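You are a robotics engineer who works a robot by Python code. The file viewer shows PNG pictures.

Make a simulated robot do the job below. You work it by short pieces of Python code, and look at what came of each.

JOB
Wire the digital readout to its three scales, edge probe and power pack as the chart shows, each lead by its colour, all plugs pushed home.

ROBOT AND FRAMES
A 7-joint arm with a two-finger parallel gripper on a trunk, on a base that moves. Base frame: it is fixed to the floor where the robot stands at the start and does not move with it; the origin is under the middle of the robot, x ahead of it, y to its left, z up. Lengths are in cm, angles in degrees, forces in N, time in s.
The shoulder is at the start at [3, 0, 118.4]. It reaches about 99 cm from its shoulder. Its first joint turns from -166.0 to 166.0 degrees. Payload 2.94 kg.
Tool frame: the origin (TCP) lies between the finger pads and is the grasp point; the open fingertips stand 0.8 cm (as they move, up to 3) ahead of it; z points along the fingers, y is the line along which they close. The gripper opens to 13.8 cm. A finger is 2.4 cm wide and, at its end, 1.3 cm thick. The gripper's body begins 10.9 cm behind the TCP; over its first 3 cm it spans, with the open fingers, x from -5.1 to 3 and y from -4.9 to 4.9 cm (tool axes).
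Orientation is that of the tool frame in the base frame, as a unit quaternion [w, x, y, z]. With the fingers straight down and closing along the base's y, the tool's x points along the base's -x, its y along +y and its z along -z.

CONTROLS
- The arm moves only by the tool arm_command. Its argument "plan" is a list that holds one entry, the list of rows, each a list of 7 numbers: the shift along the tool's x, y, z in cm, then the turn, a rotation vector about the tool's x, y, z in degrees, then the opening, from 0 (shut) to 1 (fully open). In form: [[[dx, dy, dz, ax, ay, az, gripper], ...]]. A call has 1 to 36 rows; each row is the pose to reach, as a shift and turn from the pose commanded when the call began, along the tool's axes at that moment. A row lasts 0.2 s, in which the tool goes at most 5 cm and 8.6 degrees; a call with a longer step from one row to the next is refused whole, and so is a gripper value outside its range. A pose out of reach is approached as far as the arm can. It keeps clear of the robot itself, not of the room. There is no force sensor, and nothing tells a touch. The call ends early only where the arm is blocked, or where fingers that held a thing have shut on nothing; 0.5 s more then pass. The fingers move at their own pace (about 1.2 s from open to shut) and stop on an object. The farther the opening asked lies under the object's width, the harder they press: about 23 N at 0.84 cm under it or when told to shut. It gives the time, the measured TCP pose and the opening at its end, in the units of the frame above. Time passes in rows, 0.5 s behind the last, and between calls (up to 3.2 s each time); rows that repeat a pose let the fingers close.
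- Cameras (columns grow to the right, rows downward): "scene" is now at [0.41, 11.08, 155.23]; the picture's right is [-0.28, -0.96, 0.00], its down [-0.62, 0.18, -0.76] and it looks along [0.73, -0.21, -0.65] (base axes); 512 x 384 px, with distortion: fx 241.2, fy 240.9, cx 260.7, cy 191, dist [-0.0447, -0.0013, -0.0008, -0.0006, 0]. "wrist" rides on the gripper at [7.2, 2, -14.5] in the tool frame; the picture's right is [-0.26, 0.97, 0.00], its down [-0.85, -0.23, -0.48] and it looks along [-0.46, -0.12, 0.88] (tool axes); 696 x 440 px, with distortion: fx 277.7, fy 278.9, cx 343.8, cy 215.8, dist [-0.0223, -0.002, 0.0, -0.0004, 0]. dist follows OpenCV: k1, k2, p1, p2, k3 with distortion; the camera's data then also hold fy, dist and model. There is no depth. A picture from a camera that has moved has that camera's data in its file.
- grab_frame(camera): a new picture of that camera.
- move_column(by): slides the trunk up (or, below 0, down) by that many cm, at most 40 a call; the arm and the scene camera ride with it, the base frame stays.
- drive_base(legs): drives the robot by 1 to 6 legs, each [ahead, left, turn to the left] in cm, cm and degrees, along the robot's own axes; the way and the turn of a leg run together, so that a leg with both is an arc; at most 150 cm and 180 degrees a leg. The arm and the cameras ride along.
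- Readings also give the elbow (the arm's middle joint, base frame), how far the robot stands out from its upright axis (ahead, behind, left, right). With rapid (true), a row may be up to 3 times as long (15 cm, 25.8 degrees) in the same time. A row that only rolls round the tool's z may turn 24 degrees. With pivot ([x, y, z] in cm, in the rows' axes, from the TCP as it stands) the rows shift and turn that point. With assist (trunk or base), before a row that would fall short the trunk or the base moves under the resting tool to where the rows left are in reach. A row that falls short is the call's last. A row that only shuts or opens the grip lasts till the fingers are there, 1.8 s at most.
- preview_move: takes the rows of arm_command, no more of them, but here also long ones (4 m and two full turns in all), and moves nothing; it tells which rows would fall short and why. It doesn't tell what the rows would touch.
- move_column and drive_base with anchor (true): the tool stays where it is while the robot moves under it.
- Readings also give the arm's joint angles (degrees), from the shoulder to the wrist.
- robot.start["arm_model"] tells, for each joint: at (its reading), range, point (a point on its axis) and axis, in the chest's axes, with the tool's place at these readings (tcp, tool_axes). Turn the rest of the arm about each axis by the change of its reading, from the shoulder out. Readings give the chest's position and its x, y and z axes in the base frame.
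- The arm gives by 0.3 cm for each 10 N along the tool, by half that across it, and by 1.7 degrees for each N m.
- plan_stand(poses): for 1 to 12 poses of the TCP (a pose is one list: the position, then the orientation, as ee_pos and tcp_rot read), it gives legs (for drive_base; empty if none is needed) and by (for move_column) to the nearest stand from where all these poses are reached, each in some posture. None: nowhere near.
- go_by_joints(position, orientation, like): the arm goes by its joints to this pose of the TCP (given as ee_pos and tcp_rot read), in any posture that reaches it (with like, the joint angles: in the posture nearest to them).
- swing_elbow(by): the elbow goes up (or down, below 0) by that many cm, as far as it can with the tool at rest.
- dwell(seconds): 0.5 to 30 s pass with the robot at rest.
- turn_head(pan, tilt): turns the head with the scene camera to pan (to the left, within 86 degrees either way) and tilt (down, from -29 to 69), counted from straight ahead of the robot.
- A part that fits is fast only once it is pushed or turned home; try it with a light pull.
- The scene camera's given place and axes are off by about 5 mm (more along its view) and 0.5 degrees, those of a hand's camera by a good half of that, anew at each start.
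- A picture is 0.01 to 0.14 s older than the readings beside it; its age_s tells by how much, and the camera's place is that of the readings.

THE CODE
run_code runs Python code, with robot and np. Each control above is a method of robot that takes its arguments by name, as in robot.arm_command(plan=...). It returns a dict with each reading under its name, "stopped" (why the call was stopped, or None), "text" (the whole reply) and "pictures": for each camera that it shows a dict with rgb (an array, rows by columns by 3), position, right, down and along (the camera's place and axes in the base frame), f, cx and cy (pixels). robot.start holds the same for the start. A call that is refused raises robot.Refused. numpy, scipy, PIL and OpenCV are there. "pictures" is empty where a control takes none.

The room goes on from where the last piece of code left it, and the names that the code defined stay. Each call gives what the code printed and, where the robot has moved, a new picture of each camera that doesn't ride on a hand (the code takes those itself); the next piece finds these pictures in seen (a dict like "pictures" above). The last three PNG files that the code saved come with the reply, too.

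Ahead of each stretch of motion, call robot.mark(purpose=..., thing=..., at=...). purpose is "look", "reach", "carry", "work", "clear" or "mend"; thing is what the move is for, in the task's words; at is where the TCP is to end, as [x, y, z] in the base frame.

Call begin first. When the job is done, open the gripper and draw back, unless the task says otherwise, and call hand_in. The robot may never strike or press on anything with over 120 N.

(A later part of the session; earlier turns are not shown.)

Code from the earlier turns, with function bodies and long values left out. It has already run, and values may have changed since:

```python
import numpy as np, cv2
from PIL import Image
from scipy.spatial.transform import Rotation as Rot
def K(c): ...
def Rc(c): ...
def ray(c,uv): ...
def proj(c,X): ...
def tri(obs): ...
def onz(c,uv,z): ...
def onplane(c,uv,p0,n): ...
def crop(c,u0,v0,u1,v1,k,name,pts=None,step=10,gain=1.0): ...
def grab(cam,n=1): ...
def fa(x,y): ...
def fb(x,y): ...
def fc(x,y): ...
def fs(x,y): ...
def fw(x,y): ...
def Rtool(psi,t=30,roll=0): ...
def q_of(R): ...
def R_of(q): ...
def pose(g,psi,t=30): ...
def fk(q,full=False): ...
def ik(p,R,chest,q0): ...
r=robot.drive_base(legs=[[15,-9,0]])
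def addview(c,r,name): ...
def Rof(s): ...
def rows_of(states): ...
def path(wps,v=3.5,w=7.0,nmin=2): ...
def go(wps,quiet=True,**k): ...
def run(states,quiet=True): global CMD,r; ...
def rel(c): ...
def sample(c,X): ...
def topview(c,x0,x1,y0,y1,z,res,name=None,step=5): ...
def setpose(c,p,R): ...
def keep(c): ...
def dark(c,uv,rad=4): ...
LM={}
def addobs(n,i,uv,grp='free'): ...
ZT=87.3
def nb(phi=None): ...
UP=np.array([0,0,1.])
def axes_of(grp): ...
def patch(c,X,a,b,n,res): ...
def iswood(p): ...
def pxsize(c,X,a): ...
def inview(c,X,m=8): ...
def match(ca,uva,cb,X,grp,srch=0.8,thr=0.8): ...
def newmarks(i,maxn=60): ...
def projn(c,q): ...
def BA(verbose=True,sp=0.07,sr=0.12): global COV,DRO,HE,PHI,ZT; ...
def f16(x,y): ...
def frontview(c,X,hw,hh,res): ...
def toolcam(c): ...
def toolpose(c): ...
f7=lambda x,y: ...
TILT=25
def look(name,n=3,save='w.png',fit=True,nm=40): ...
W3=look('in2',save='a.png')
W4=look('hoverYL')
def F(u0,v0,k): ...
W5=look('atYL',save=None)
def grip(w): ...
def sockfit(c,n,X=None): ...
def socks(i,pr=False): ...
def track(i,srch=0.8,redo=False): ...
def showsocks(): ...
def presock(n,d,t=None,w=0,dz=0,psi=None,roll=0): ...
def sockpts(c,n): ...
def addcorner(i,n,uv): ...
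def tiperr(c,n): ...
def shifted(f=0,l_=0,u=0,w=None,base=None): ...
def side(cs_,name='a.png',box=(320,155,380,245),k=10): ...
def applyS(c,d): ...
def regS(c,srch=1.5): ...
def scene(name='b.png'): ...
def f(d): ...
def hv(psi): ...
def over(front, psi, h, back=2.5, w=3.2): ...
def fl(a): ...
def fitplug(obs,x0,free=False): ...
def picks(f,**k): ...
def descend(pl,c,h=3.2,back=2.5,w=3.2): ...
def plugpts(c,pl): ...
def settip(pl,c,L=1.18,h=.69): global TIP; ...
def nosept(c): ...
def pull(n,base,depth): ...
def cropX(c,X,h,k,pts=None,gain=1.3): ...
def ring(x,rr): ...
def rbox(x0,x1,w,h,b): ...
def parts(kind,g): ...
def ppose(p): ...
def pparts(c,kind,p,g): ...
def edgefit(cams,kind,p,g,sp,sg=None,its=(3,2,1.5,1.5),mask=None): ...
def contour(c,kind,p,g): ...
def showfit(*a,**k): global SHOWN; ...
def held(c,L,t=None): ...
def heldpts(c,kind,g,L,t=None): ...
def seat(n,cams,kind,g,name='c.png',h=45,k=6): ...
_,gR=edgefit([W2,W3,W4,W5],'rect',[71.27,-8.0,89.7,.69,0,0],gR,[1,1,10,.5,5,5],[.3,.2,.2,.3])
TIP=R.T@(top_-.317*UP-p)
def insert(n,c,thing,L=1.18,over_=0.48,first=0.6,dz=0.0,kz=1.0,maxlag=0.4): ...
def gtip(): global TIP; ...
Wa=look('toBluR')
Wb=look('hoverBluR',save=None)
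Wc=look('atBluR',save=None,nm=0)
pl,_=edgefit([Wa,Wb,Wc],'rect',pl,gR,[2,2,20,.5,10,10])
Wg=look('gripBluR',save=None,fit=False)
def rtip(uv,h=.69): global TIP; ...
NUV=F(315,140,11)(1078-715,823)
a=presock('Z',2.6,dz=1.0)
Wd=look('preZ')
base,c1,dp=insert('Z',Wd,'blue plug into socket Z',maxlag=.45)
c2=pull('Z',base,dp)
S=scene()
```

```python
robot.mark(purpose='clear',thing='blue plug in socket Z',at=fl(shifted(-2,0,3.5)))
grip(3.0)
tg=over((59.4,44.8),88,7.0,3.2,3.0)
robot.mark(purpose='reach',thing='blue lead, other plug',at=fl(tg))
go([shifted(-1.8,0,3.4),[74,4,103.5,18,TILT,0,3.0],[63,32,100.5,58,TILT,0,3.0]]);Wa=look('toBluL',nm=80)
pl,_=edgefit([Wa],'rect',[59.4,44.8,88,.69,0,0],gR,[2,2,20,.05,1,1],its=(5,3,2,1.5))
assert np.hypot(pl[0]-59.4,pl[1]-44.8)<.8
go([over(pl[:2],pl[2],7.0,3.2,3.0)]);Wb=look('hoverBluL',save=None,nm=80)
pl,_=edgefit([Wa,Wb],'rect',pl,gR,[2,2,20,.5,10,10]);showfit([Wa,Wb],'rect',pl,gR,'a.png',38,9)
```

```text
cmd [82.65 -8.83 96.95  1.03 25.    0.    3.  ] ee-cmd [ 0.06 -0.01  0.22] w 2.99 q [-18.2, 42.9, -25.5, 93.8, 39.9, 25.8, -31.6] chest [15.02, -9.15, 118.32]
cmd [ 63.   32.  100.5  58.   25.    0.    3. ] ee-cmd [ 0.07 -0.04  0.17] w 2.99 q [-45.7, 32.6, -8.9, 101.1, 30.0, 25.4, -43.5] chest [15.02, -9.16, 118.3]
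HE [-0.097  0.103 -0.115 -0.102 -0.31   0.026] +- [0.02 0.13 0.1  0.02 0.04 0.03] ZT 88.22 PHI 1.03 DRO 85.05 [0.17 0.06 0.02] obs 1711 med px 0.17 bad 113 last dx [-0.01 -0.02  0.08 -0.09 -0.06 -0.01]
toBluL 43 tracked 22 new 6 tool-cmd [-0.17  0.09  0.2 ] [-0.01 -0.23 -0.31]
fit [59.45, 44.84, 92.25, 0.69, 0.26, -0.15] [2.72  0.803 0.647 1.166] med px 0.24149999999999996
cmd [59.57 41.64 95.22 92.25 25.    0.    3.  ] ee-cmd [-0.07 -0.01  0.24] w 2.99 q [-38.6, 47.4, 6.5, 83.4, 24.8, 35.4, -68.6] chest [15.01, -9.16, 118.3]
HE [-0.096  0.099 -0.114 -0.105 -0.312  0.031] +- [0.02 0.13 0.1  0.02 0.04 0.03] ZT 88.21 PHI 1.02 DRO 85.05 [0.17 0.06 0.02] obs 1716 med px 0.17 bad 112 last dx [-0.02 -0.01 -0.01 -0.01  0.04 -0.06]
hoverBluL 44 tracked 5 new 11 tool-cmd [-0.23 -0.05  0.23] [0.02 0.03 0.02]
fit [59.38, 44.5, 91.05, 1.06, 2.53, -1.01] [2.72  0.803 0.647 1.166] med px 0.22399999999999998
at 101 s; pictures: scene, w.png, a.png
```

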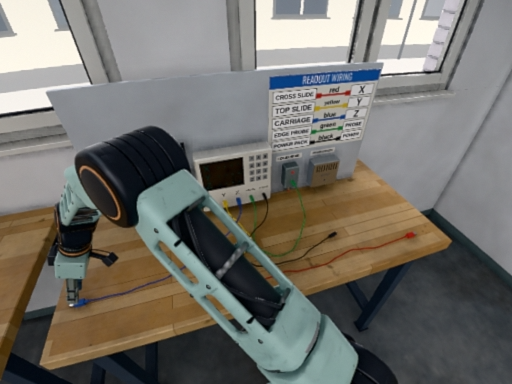

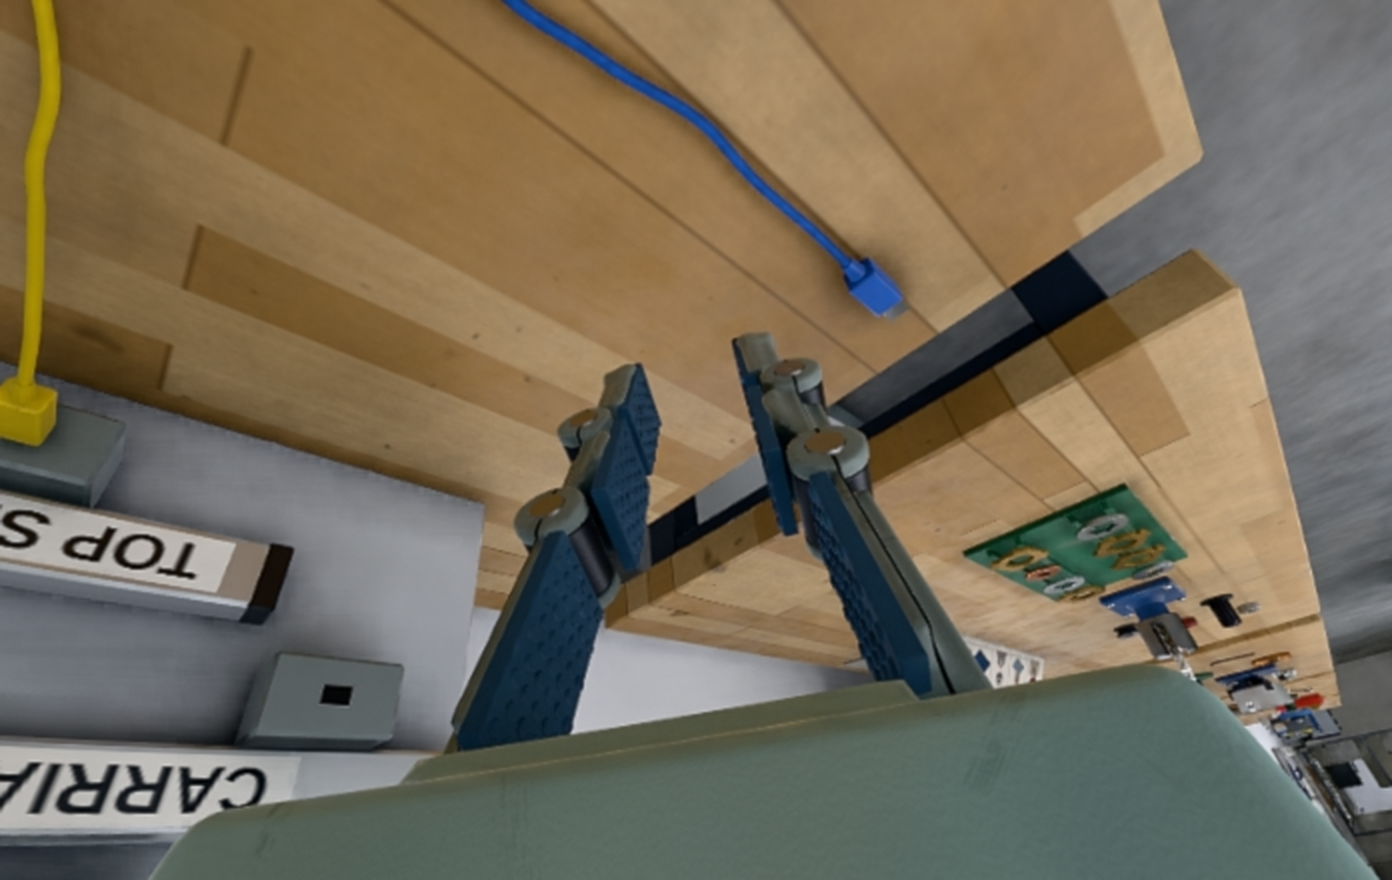

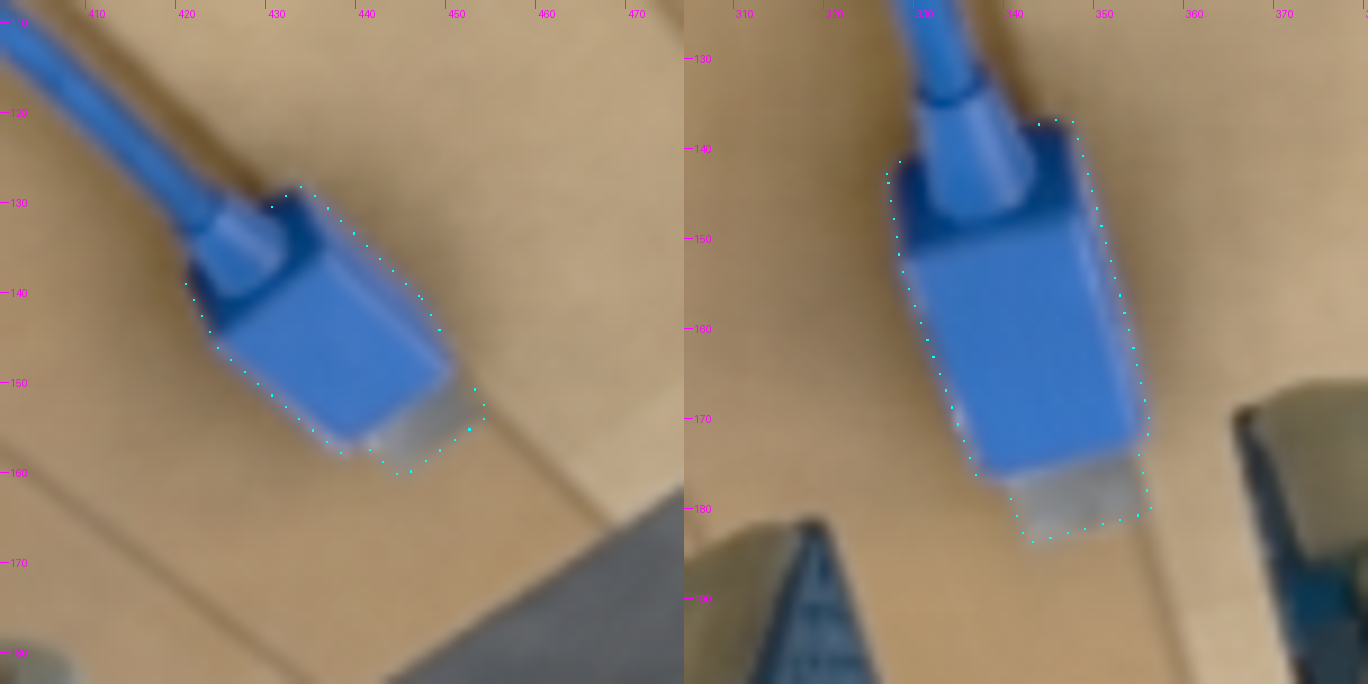

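```python
def dense(ca,cb,box,res=0.08,sp=0.07,sr=0.12):
    # refine cb's pose against ca on the bench plane
    xs=np.arange(box[0],box[1],res);ys=np.arange(box[2],box[3],res)
    X=np.stack(list(np.meshgrid(xs,ys,indexing='ij'))+[np.full((len(xs),len(ys)),ZT)],-1)
    A=sample(ca,X);B=sample(cb,X);m=cv2.erode((iswood(A)&iswood(B)).astype(np.uint8),np.ones((13,13))).astype(np.float32)
    def hp(I):
        g=np.log(I.astype(np.float32).mean(2)+10);return cv2.GaussianBlur(g,(0,0),1.8)-cv2.GaussianBlur(g*m,(0,0),7)/(cv2.GaussianBlur(m,(0,0),7)+1e-6)
    a=hp(A);c=dict(cb);p0=cb['position'].copy();R0=Rc(cb);sel=(m>0)[::3,::3]
    def f(d):
        setpose(c,p0+d[:3],Rot.from_rotvec(np.radians(d[3:])).as_matrix()@R0);return np.r_[(hp(sample(c,X))-a)[::3,::3][sel]/.012,d[:3]/sp,d[3:]/sr]
    d=np.zeros(6)
    for it in range(8):
        r0=f(d);J=np.stack([(f(d+e*.03)-f(d-e*.03))/.06 for e in np.eye(6)],1);w=1/np.sqrt(1+r0**2/4);w[-6:]=1;d=d-np.linalg.lstsq(J*w[:,None],r0*w,rcond=None)[0]
    r0=f(d);print('dense',d.round(3),sel.sum(),r0.std().round(2));return c
Wb2=dense(Wa,Wb,(47,80,28,49.5))
edgefit([Wa,Wb2],'rect',pl,gR,[2,2,20,.5,10,10]);edgefit([Wa,Wb2],'rect',pl,gR,[2,2,20,.5,10,10],[.2,.1,.1,.1])
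a,b=[np.array(topview(c,46,80,28,52,ZT,0.04,None,2)) for c in (Wa,Wb2)]
Image.fromarray(np.hstack([a,b,np.dstack([a[...,1],b[...,1],b[...,1]])])).save('a.png')
```

```text
dense [ 0.091  0.021 -0.085  0.044  0.03   0.015] 6487 1.64
fit [59.47, 44.83, 91.36, 0.69, 0.45, 0.97] [2.72  0.803 0.647 1.166] med px 0.17149999999999999
fit [59.46, 44.83, 91.99, 0.67, 0.73, 1.63] [2.687 0.784 0.712 1.195] med px 0.17149999999999999
at 101 s; pictures: a.png
```

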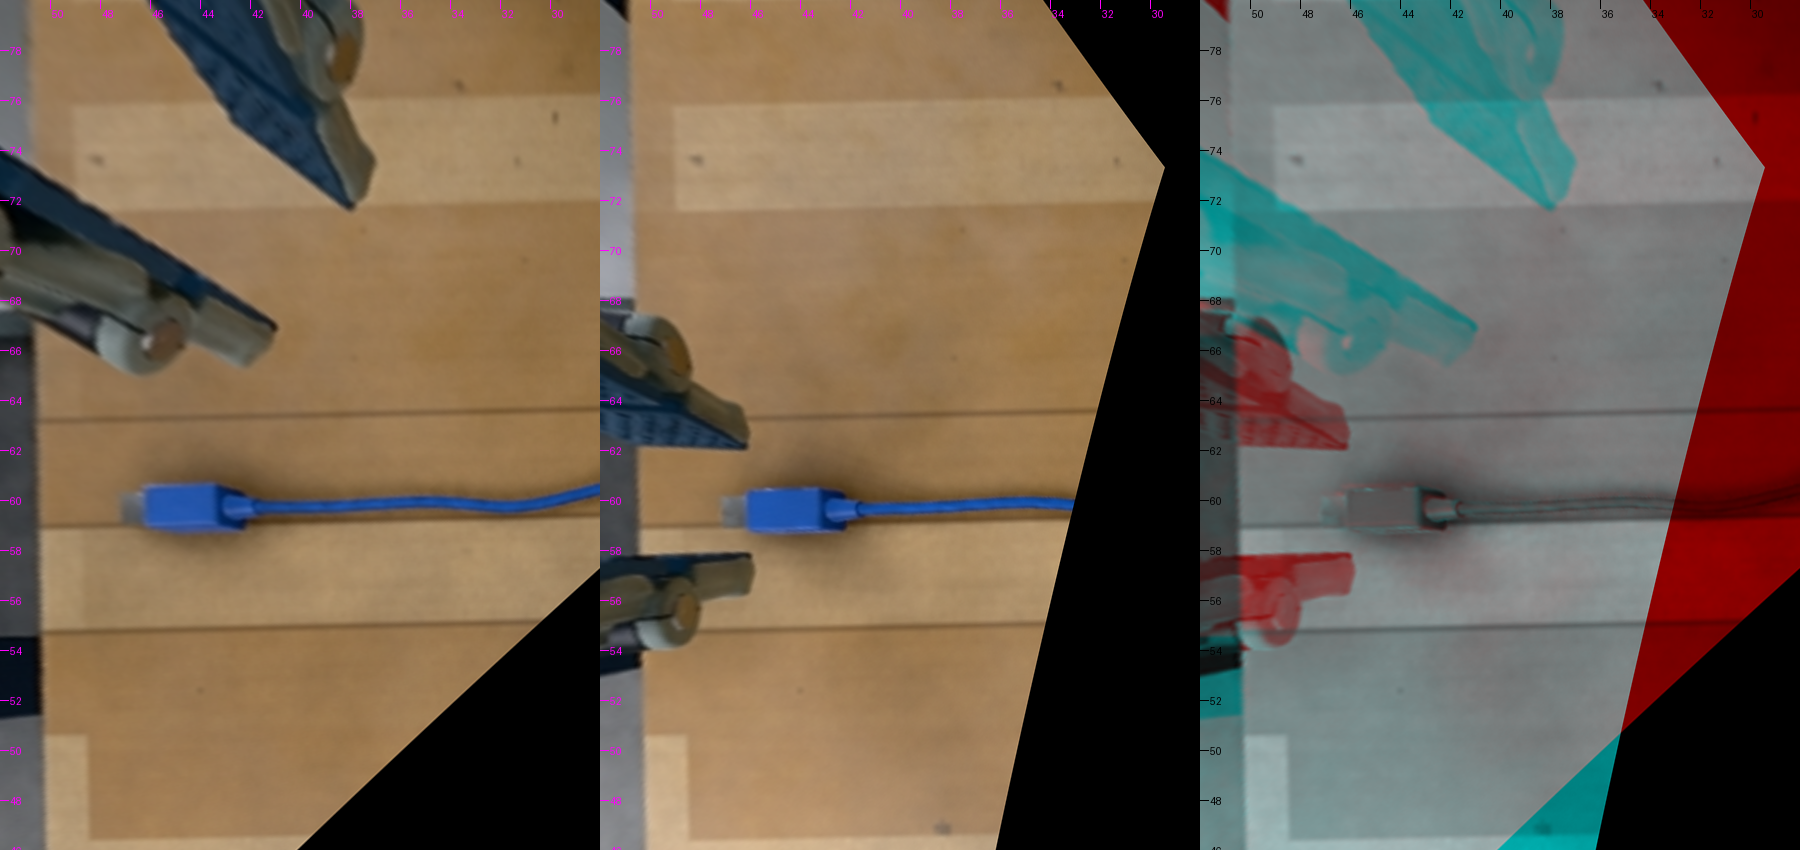

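```python
pl=np.array([59.47,44.83,91.6,.69,0,0])
descend(pl,Wb2,h=3.2,back=2.5,w=3.0);Wc=dense(Wb2,look('atBluL',save=None,fit=False),(47,80,30,49.5))
pl,_=edgefit([Wa,Wb2,Wc],'rect',pl,gR,[2,2,20,.5,10,10])
grip(0);Wg=look('gripBluL',save=None,fit=False)
side([Wc,Wg],'a.png',box=(315,140,380,235),k=11)
```

```text
cmd [59.69 42.35 91.26 91.6  25.    0.    3.  ] ee-cmd [0.04 0.   0.14] w 2.99 q [-38.6, 52.1, 7.4, 82.0, 25.0, 32.0, -69.2] chest [15.01, -9.16, 118.3]
dense [-0.071  0.049  0.038  0.078  0.048  0.032] 7444 0.96
fit [59.48, 44.87, 91.46, 0.66, -0.36, 0.49] [2.72  0.803 0.647 1.166] med px 0.1925
cmd [59.69 42.35 91.26 91.6  25.    0.    0.  ] ee-cmd [0.04 0.   0.14] w 1.6 q [-38.6, 52.1, 7.5, 82.0, 25.0, 32.0, -69.2] chest [15.02, -9.16, 118.3]
at 103 s; pictures: scene, a.png
```

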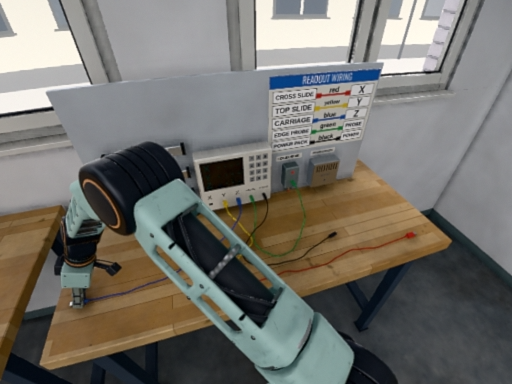

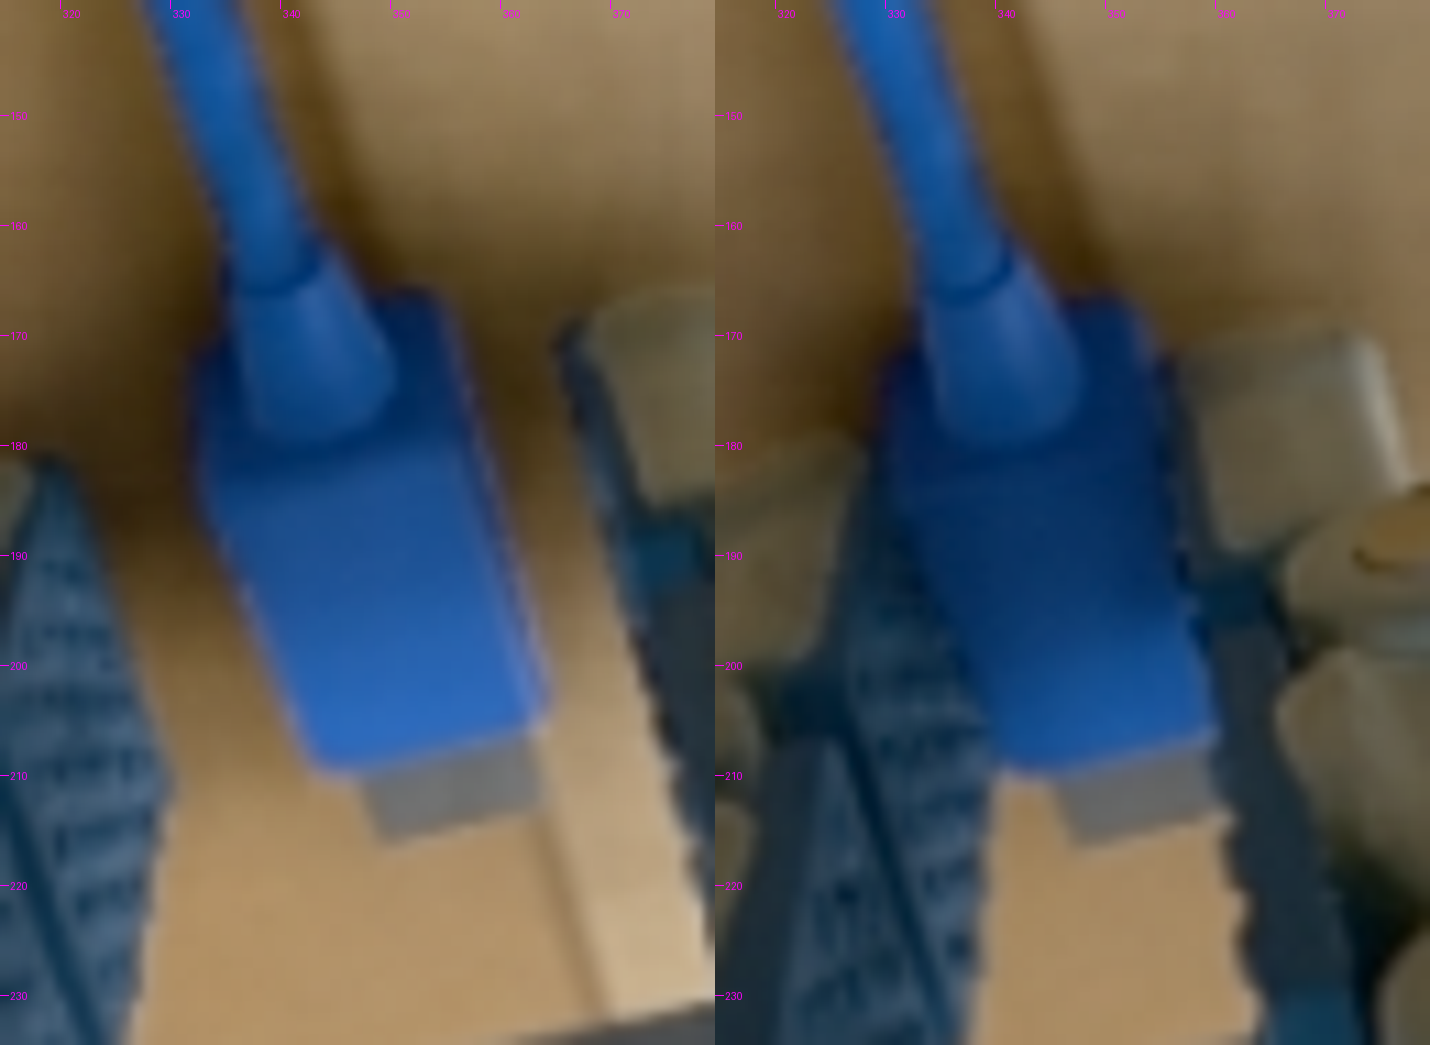

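```python
NUV=F(315,140,11)(1075-715,850);rtip(NUV)
robot.mark(purpose='carry',thing='blue lead to the carriage',at=fl(presock('carr',-1.18)))
a=presock('carr',3.0);a[3]=4;a[1]+=.3
go([[60.5,41,96,86,TILT,0,0],[70,34,104,40,TILT,0,0],a,presock('carr',1.0)])
Wd=look('preCarr');print(tiperr(Wd,'carr').round(3),list(LM['carr']['obs']))
crop(Wd,320,180,380,250,16,'a.png',pts=np.r_[sockpts(Wd,'carr'),nosept(Wd)],gain=1.3);
```

```text
TIP [-2.271 -0.121  3.781]
cmd [ 81.76  30.23 105.74   1.02  25.     0.     0.  ] ee-cmd [-0.08 -0.05  0.18] w 1.6 q [-54.2, 58.2, -41.1, 54.1, 24.6, 54.6, 24.2] chest [15.01, -9.16, 118.3]
HE [-0.096  0.102 -0.117 -0.105 -0.312  0.031] +- [0.02 0.13 0.1  0.02 0.03 0.03] ZT 88.22 PHI 1.03 DRO 85.05 [0.17 0.06 0.02] obs 1744 med px 0.18 bad 114 last dx [ 0.    0.02  0.01  0.01  0.01 -0.03]
preCarr 45 tracked 26 new 2 tool-cmd [-0.06  0.09  0.14] [-0.17 -0.04  0.13]
[ 1.006 -0.02  -0.058] [0, 1, 2, 7, 8, 43]
at 107 s; pictures: scene, w.png, a.png
```

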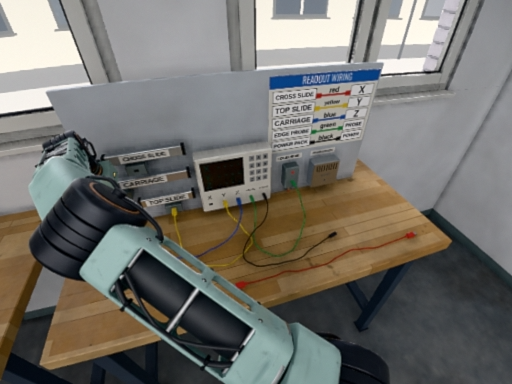

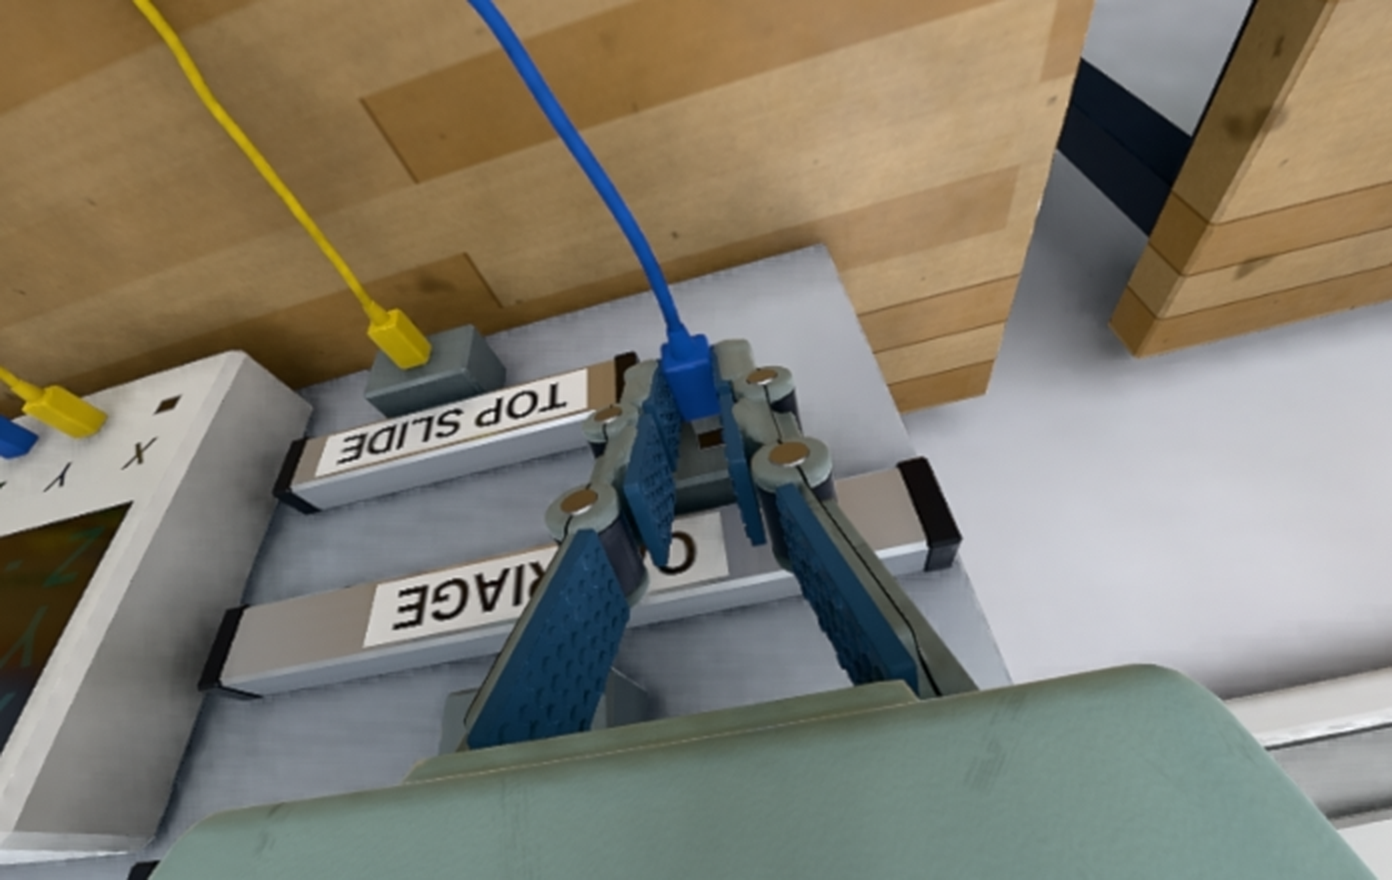

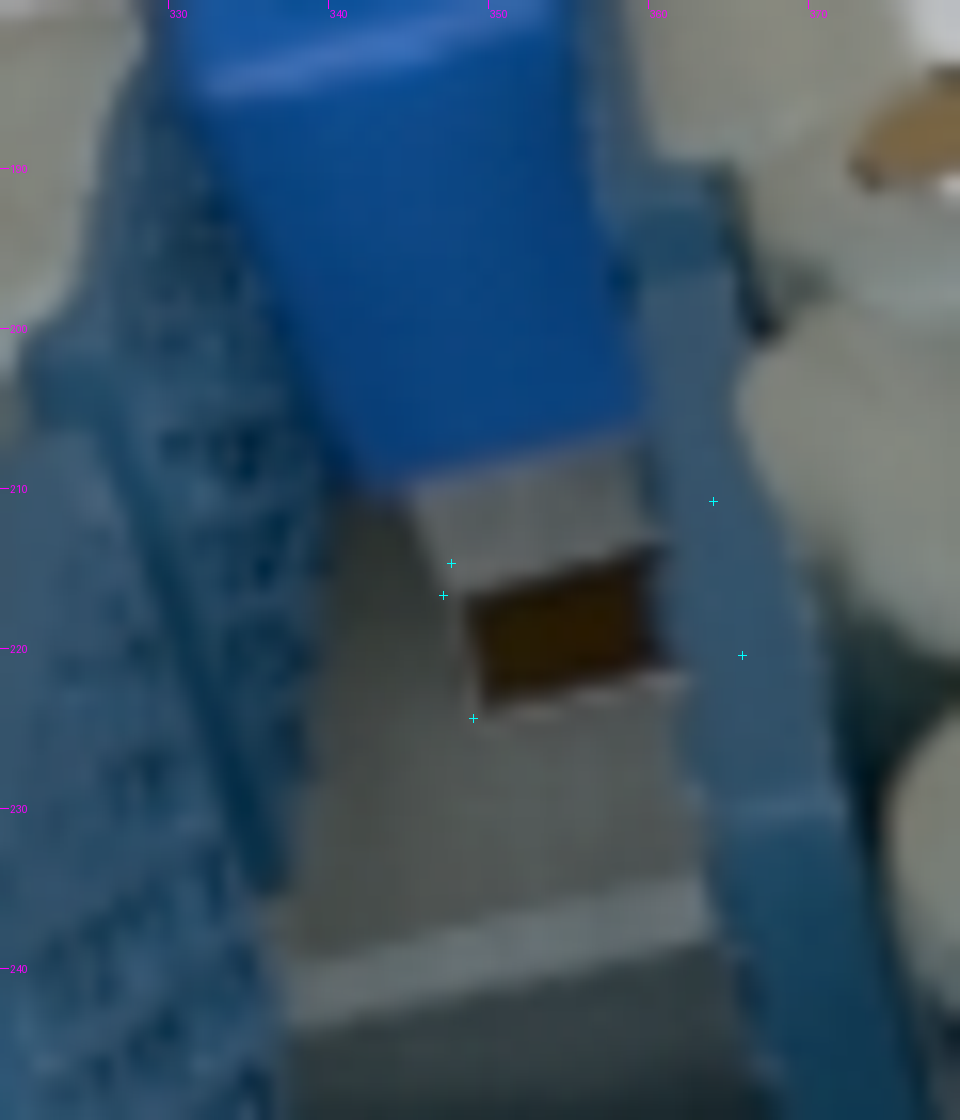

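```python
TIP[1]=-.105
base,c1,dp=insert('carr',Wd,'blue plug into the carriage socket',maxlag=.45)
side([Wd,c1]);assert dp>1.08
c2=pull('carr',base,dp);side([Wd,c1,c2],k=8);S=scene()
```

```text
err [ 1.006 -0.036 -0.058]
cmd [ 83.37  30.22 105.65   1.02  25.     0.     0.  ] ee-cmd [-0.12 -0.01  0.15] w 1.6 q [-51.2, 60.9, -40.4, 47.9, 24.8, 57.4, 24.4] chest [14.98, -9.17, 118.3]
lag 0.04
slip px [0 0] 0.99
cmd [ 84.43  30.24 105.56   1.02  25.     0.     0.  ] ee-cmd [-0.52  0.01  0.2 ] w 1.6 q [-49.3, 62.7, -40.0, 43.7, 24.9, 59.7, 24.8] chest [14.8, -9.01, 118.27]
HE [-0.094  0.11  -0.124 -0.105 -0.312  0.028] +- [0.02 0.13 0.1  0.02 0.03 0.03] ZT 88.23 PHI 1.03 DRO 85.05 [0.17 0.06 0.02] obs 1767 med px 0.18 bad 119 last dx [ 0.01  0.05  0.05 -0.06 -0.01  0.  ]
homecarr 46 tracked 21 new 0 tool-cmd [-0.53  0.1   0.25] [-0.21  0.5   0.22]
home [-1.171 -0.035  0.05 ] lag 0.44
cmd [ 83.82  30.23 105.7    1.02  25.     0.     0.  ] ee-cmd [0.06 0.02 0.03] w 1.6 q [-50.3, 61.6, -40.2, 46.1, 24.8, 57.9, 24.9] chest [15.0, -8.88, 118.28]
HE [-0.094  0.102 -0.117 -0.107 -0.309  0.028] +- [0.02 0.13 0.1  0.02 0.03 0.03] ZT 88.22 PHI 1.04 DRO 85.05 [0.17 0.06 0.02] obs 1790 med px 0.18 bad 122 last dx [ 0.04 -0.04 -0.1   0.    0.04 -0.07]
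pullcarr 47 tracked 22 new 0 tool-cmd [0.07 0.14 0.13] [ 0.05 -0.03 -0.07]
pull [-1.187 -0.05  -0.007]
at 110 s; pictures: scene, a.png, b.png
```

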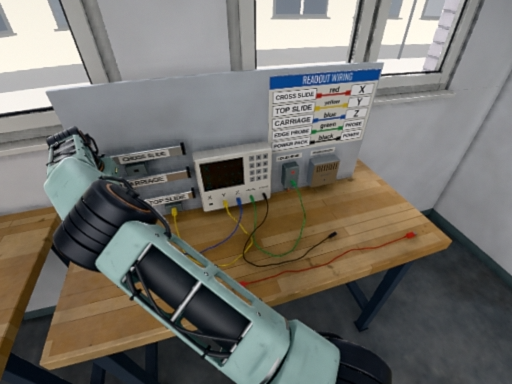

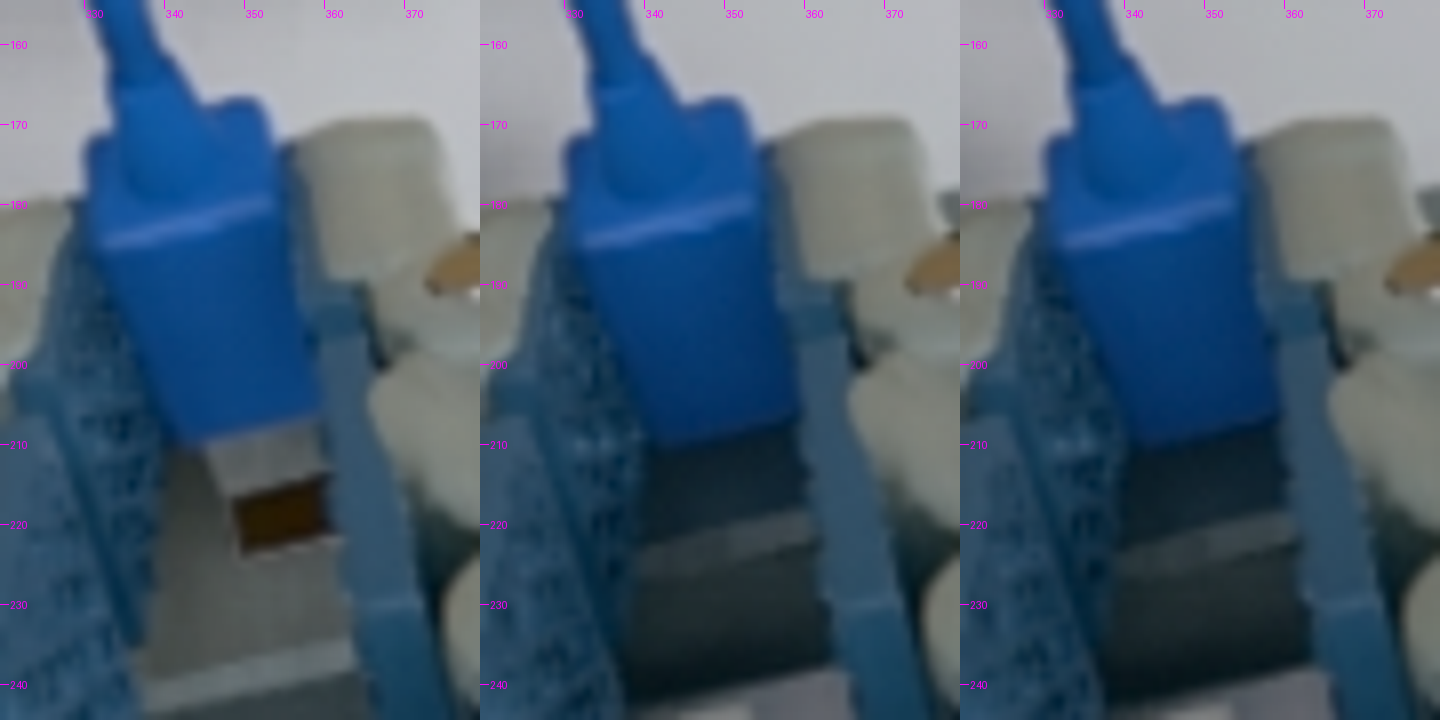

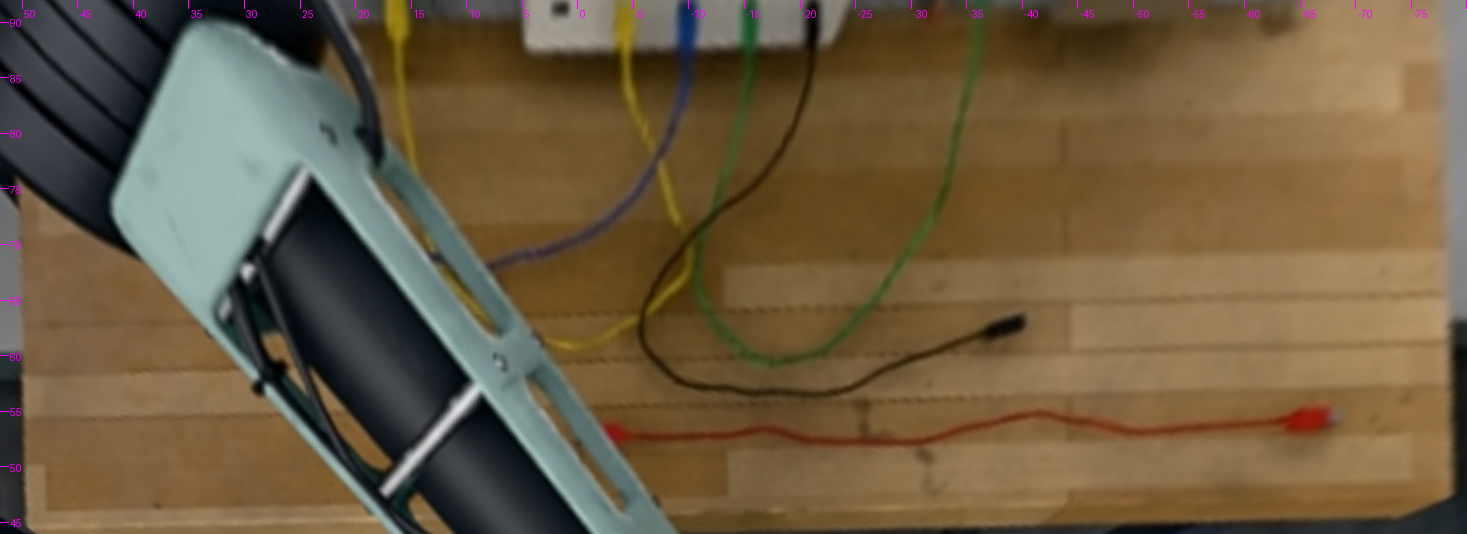

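```python
pl,_=edgefit([W3,W4,W5],'rect',[53.0,-1.1,88,.69,0,0],gR,[2,2,20,.3,5,5],its=(7,5,3,2,1.5));showfit([W3,W4,W5],'rect',pl,gR,'c.png')
robot.mark(purpose='clear',thing='blue plug in the carriage',at=fl(shifted(-2,0,3.5)))
grip(3.0)
tg=over(pl[:2],pl[2],7.0,3.2,3.0)
robot.mark(purpose='reach',thing='red lead, left plug',at=fl(tg))
go([shifted(-1.8,0,3.2),[72,23,110,18,TILT,0,3.0],[58,4,102,66,TILT,0,3.0],tg]);Wb=look('hoverRedL');print(r['elbow'])
pl,_=edgefit([W3,W4,Wb],'rect',pl,gR,[2,2,20,.5,10,10]);showfit([W4,Wb],'rect',pl,gR,'a.png',38,9)
```

```text
fit [52.87, -1.02, 91.9, 0.75, 0.27, 2.91] [2.72  0.803 0.647 1.166] med px 0.17149999999999999
cmd [ 83.82  30.23 105.7    1.02  25.     0.     3.  ] ee-cmd [-0.1  -0.04  0.2 ] w 2.98 q [-50.5, 61.4, -40.3, 46.5, 24.7, 57.7, 24.8] chest [14.96, -8.98, 118.35]
cmd [52.97 -4.22 95.22 91.9  25.    0.    3.  ] ee-cmd [-0.07  0.01  0.13] w 2.98 q [-4.4, 24.5, -16.9, 130.4, 48.6, 43.8, -144.4] chest [14.95, -8.98, 118.4]
HE [-0.093  0.104 -0.123 -0.11  -0.311  0.028] +- [0.02 0.13 0.1  0.02 0.03 0.03] ZT 88.23 PHI 1.04 DRO 85.05 [0.17 0.05 0.02] obs 1807 med px 0.18 bad 122 last dx [ 0.   -0.07  0.05  0.01 -0.05 -0.01]
hoverRedL 48 tracked 16 new 9 tool-cmd [-0.24  0.01  0.16] [ 0.06 -0.13  0.05]
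[35.76, -8.47, 149.84]
fit [52.84, -0.98, 91.82, 0.71, 0.3, 0.03] [2.72  0.803 0.647 1.166] med px 0.217
at 115 s; pictures: scene, c.png, w.png, a.png
```

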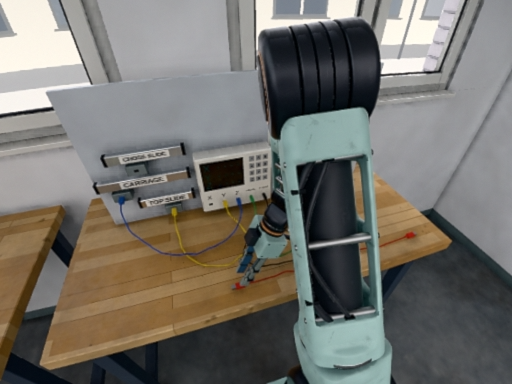

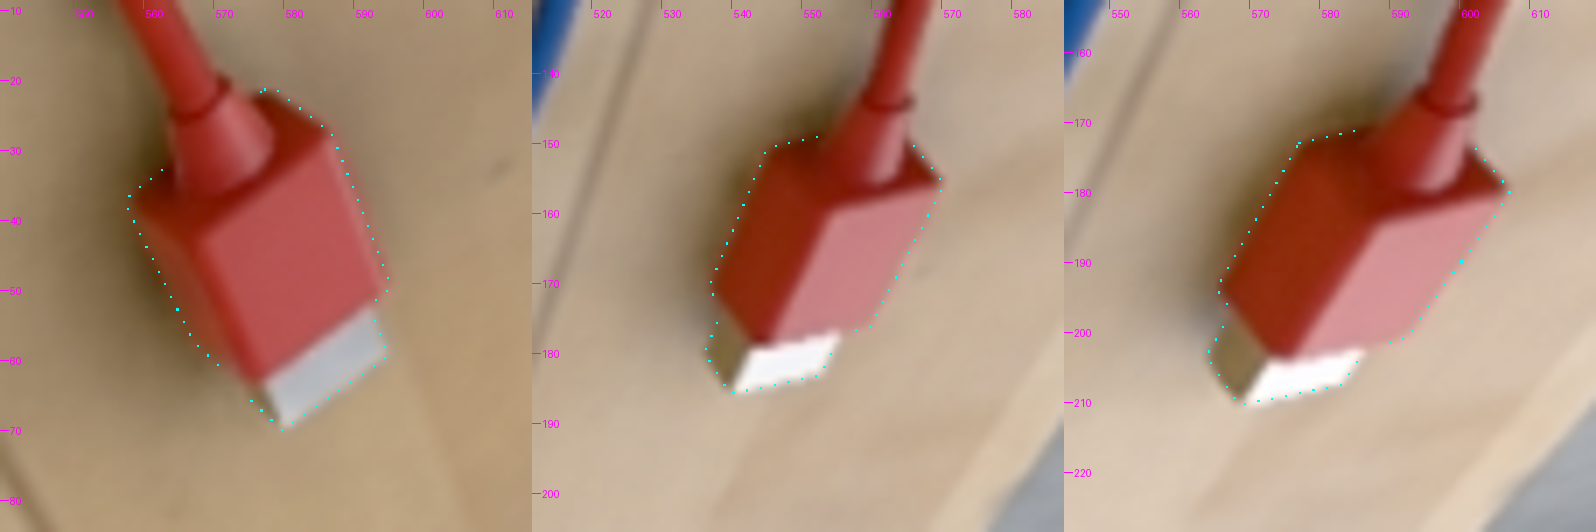

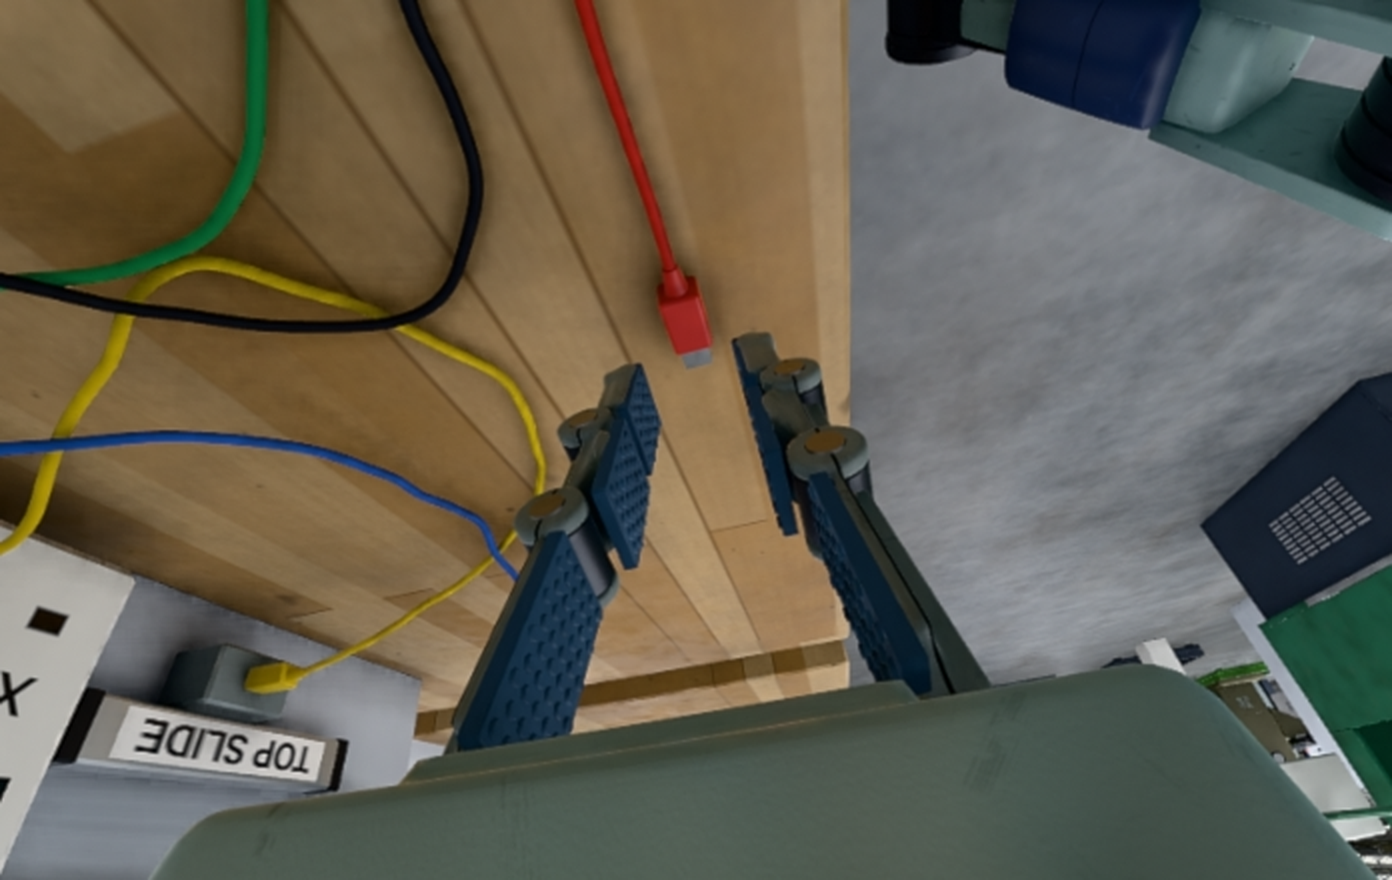

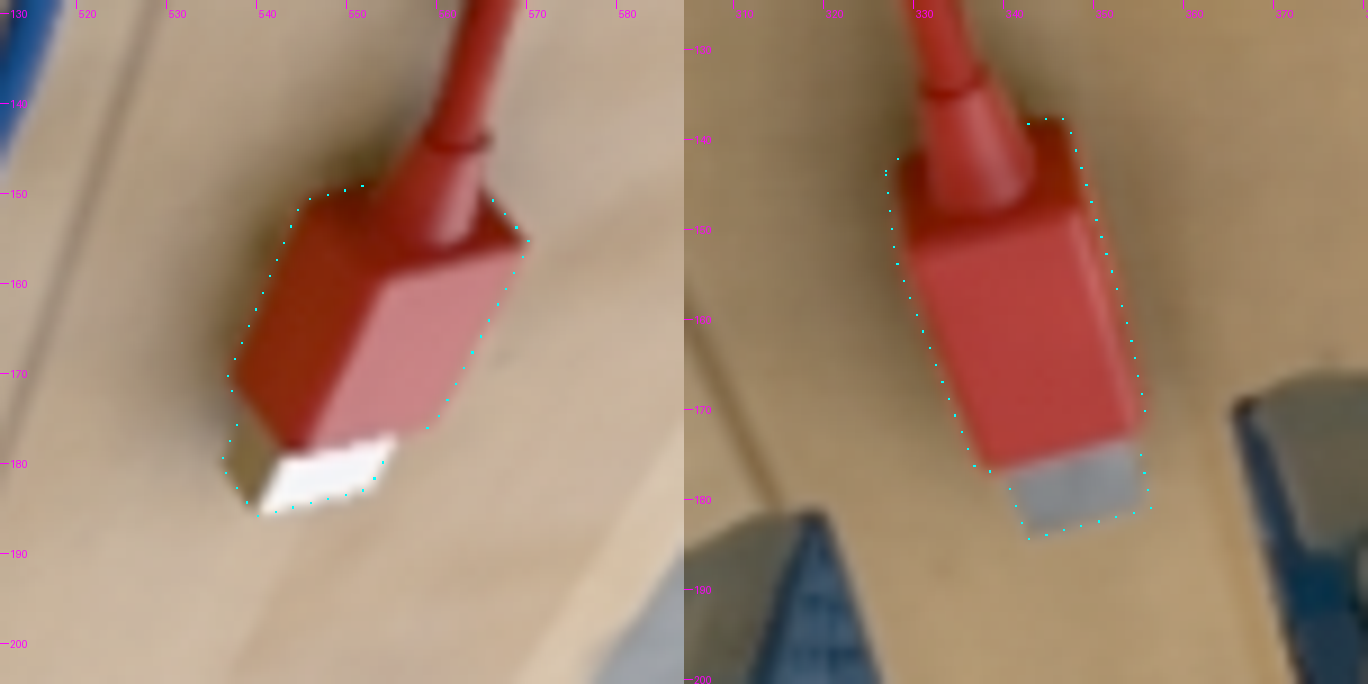

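```python
descend(pl,Wb,h=3.2,back=2.5,w=3.0);Wc=look('atRedL',save=None,nm=0)
pl,_=edgefit([W3,Wb,Wc],'rect',pl,gR,[2,2,20,.5,10,10])
grip(0);Wg=look('gripRedL',save=None,fit=False)
side([Wc,Wg],'a.png',box=(315,140,380,235),k=11)
```

```text
cmd [53.16 -3.48 91.27 91.82 25.    0.    3.  ] ee-cmd [0.01 0.04 0.36] w 2.98 q [-2.3, 30.6, -13.1, 130.1, 54.7, 39.2, -150.1] chest [14.95, -8.98, 118.4]
HE [-0.087  0.112 -0.133 -0.115 -0.309  0.025] +- [0.02 0.13 0.1  0.02 0.03 0.03] ZT 88.24 PHI 1.05 DRO 85.04 [0.17 0.05 0.02] obs 1829 med px 0.18 bad 129 last dx [-0.09 -0.09  0.03  0.07  0.   -0.01]
atRedL 49 tracked 20 new 0 tool-cmd [-0.13  0.04  0.18] [-0.08 -0.05 -0.01]
fit [52.84, -0.88, 91.56, 0.62, -0.7, 0.56] [2.72  0.803 0.647 1.166] med px 0.252
cmd [53.16 -3.48 91.27 91.82 25.    0.    0.  ] ee-cmd [0.01 0.04 0.35] w 1.62 q [-2.3, 30.6, -13.0, 130.1, 54.7, 39.1, -150.1] chest [14.96, -8.99, 118.4]
at 117 s; pictures: scene, a.png
```

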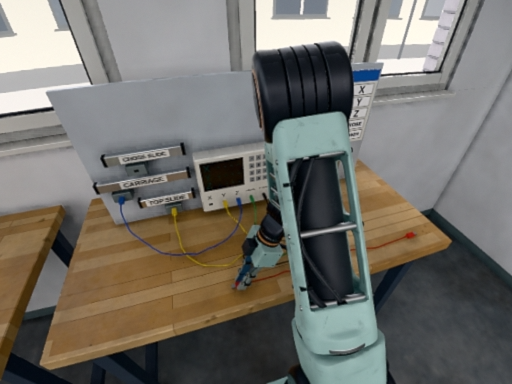

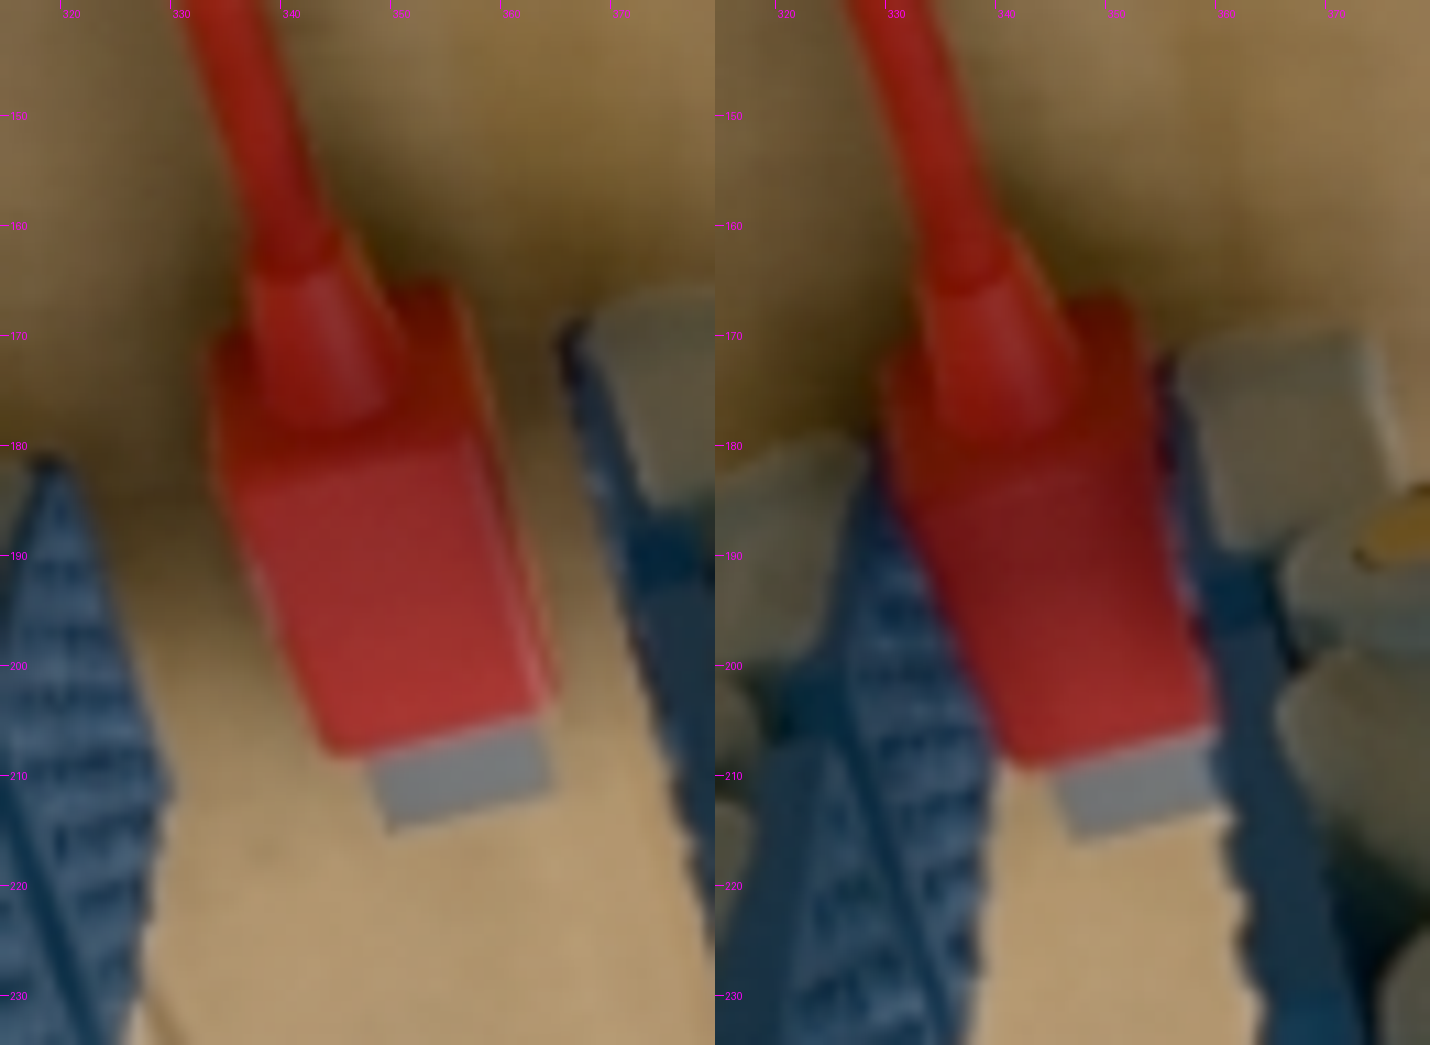

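```python
NUV=F(315,140,11)(1076-715,847);rtip(NUV,.68)
OFF=np.array([-.06,.08,.13])
robot.mark(purpose='carry',thing='red lead to socket X',at=fl(presock('X',-1.18)))
a=presock('X',2.6,dz=1.0);a[3]=2.5
go([[53.5,-2.5,97,87,TILT,0,0],[62,1,105,48,TILT,0,0],[73.5,1.5,103,11,TILT,0,0],a,presock('X',1.0)])
Wd=look('preX');rtip(NUV,.68);print(tiperr(Wd,'X').round(3));seat('Z',[Wd],'rect',gR,'c.png')
crop(Wd,320,180,380,250,16,'a.png',pts=np.r_[sockpts(Wd,'X'),nosept(Wd)],gain=1.3);
```

```text
TIP [-2.314 -0.113  3.862]
cmd [80.33  1.57 96.84  1.05 25.    0.    0.  ] ee-cmd [ 0.03 -0.12  0.18] w 1.62 q [-35.1, 43.2, -32.9, 97.2, 42.1, 24.7, -21.9] chest [15.01, -9.08, 118.49]
HE [-0.088  0.113 -0.131 -0.111 -0.306  0.023] +- [0.02 0.13 0.1  0.02 0.03 0.03] ZT 88.24 PHI 1.03 DRO 85.05 [0.17 0.05 0.02] obs 1872 med px 0.18 bad 131 last dx [ 0.03 -0.06  0.07  0.    0.06 -0.  ]
preX 50 tracked 42 new 8 tool-cmd [-0.04  0.06  0.11] [ 0.13  0.23 -0.03]
TIP [-2.315 -0.113  3.865]
[0.994 0.019 0.034]
fit [85.22, -8.78, 0.71, 6.2, -0.66, -0.0] [2.72  0.803 0.647 0.02 ] med px 0.21
Z gap -0.006
at 120 s; pictures: scene, w.png, c.png, a.png
```

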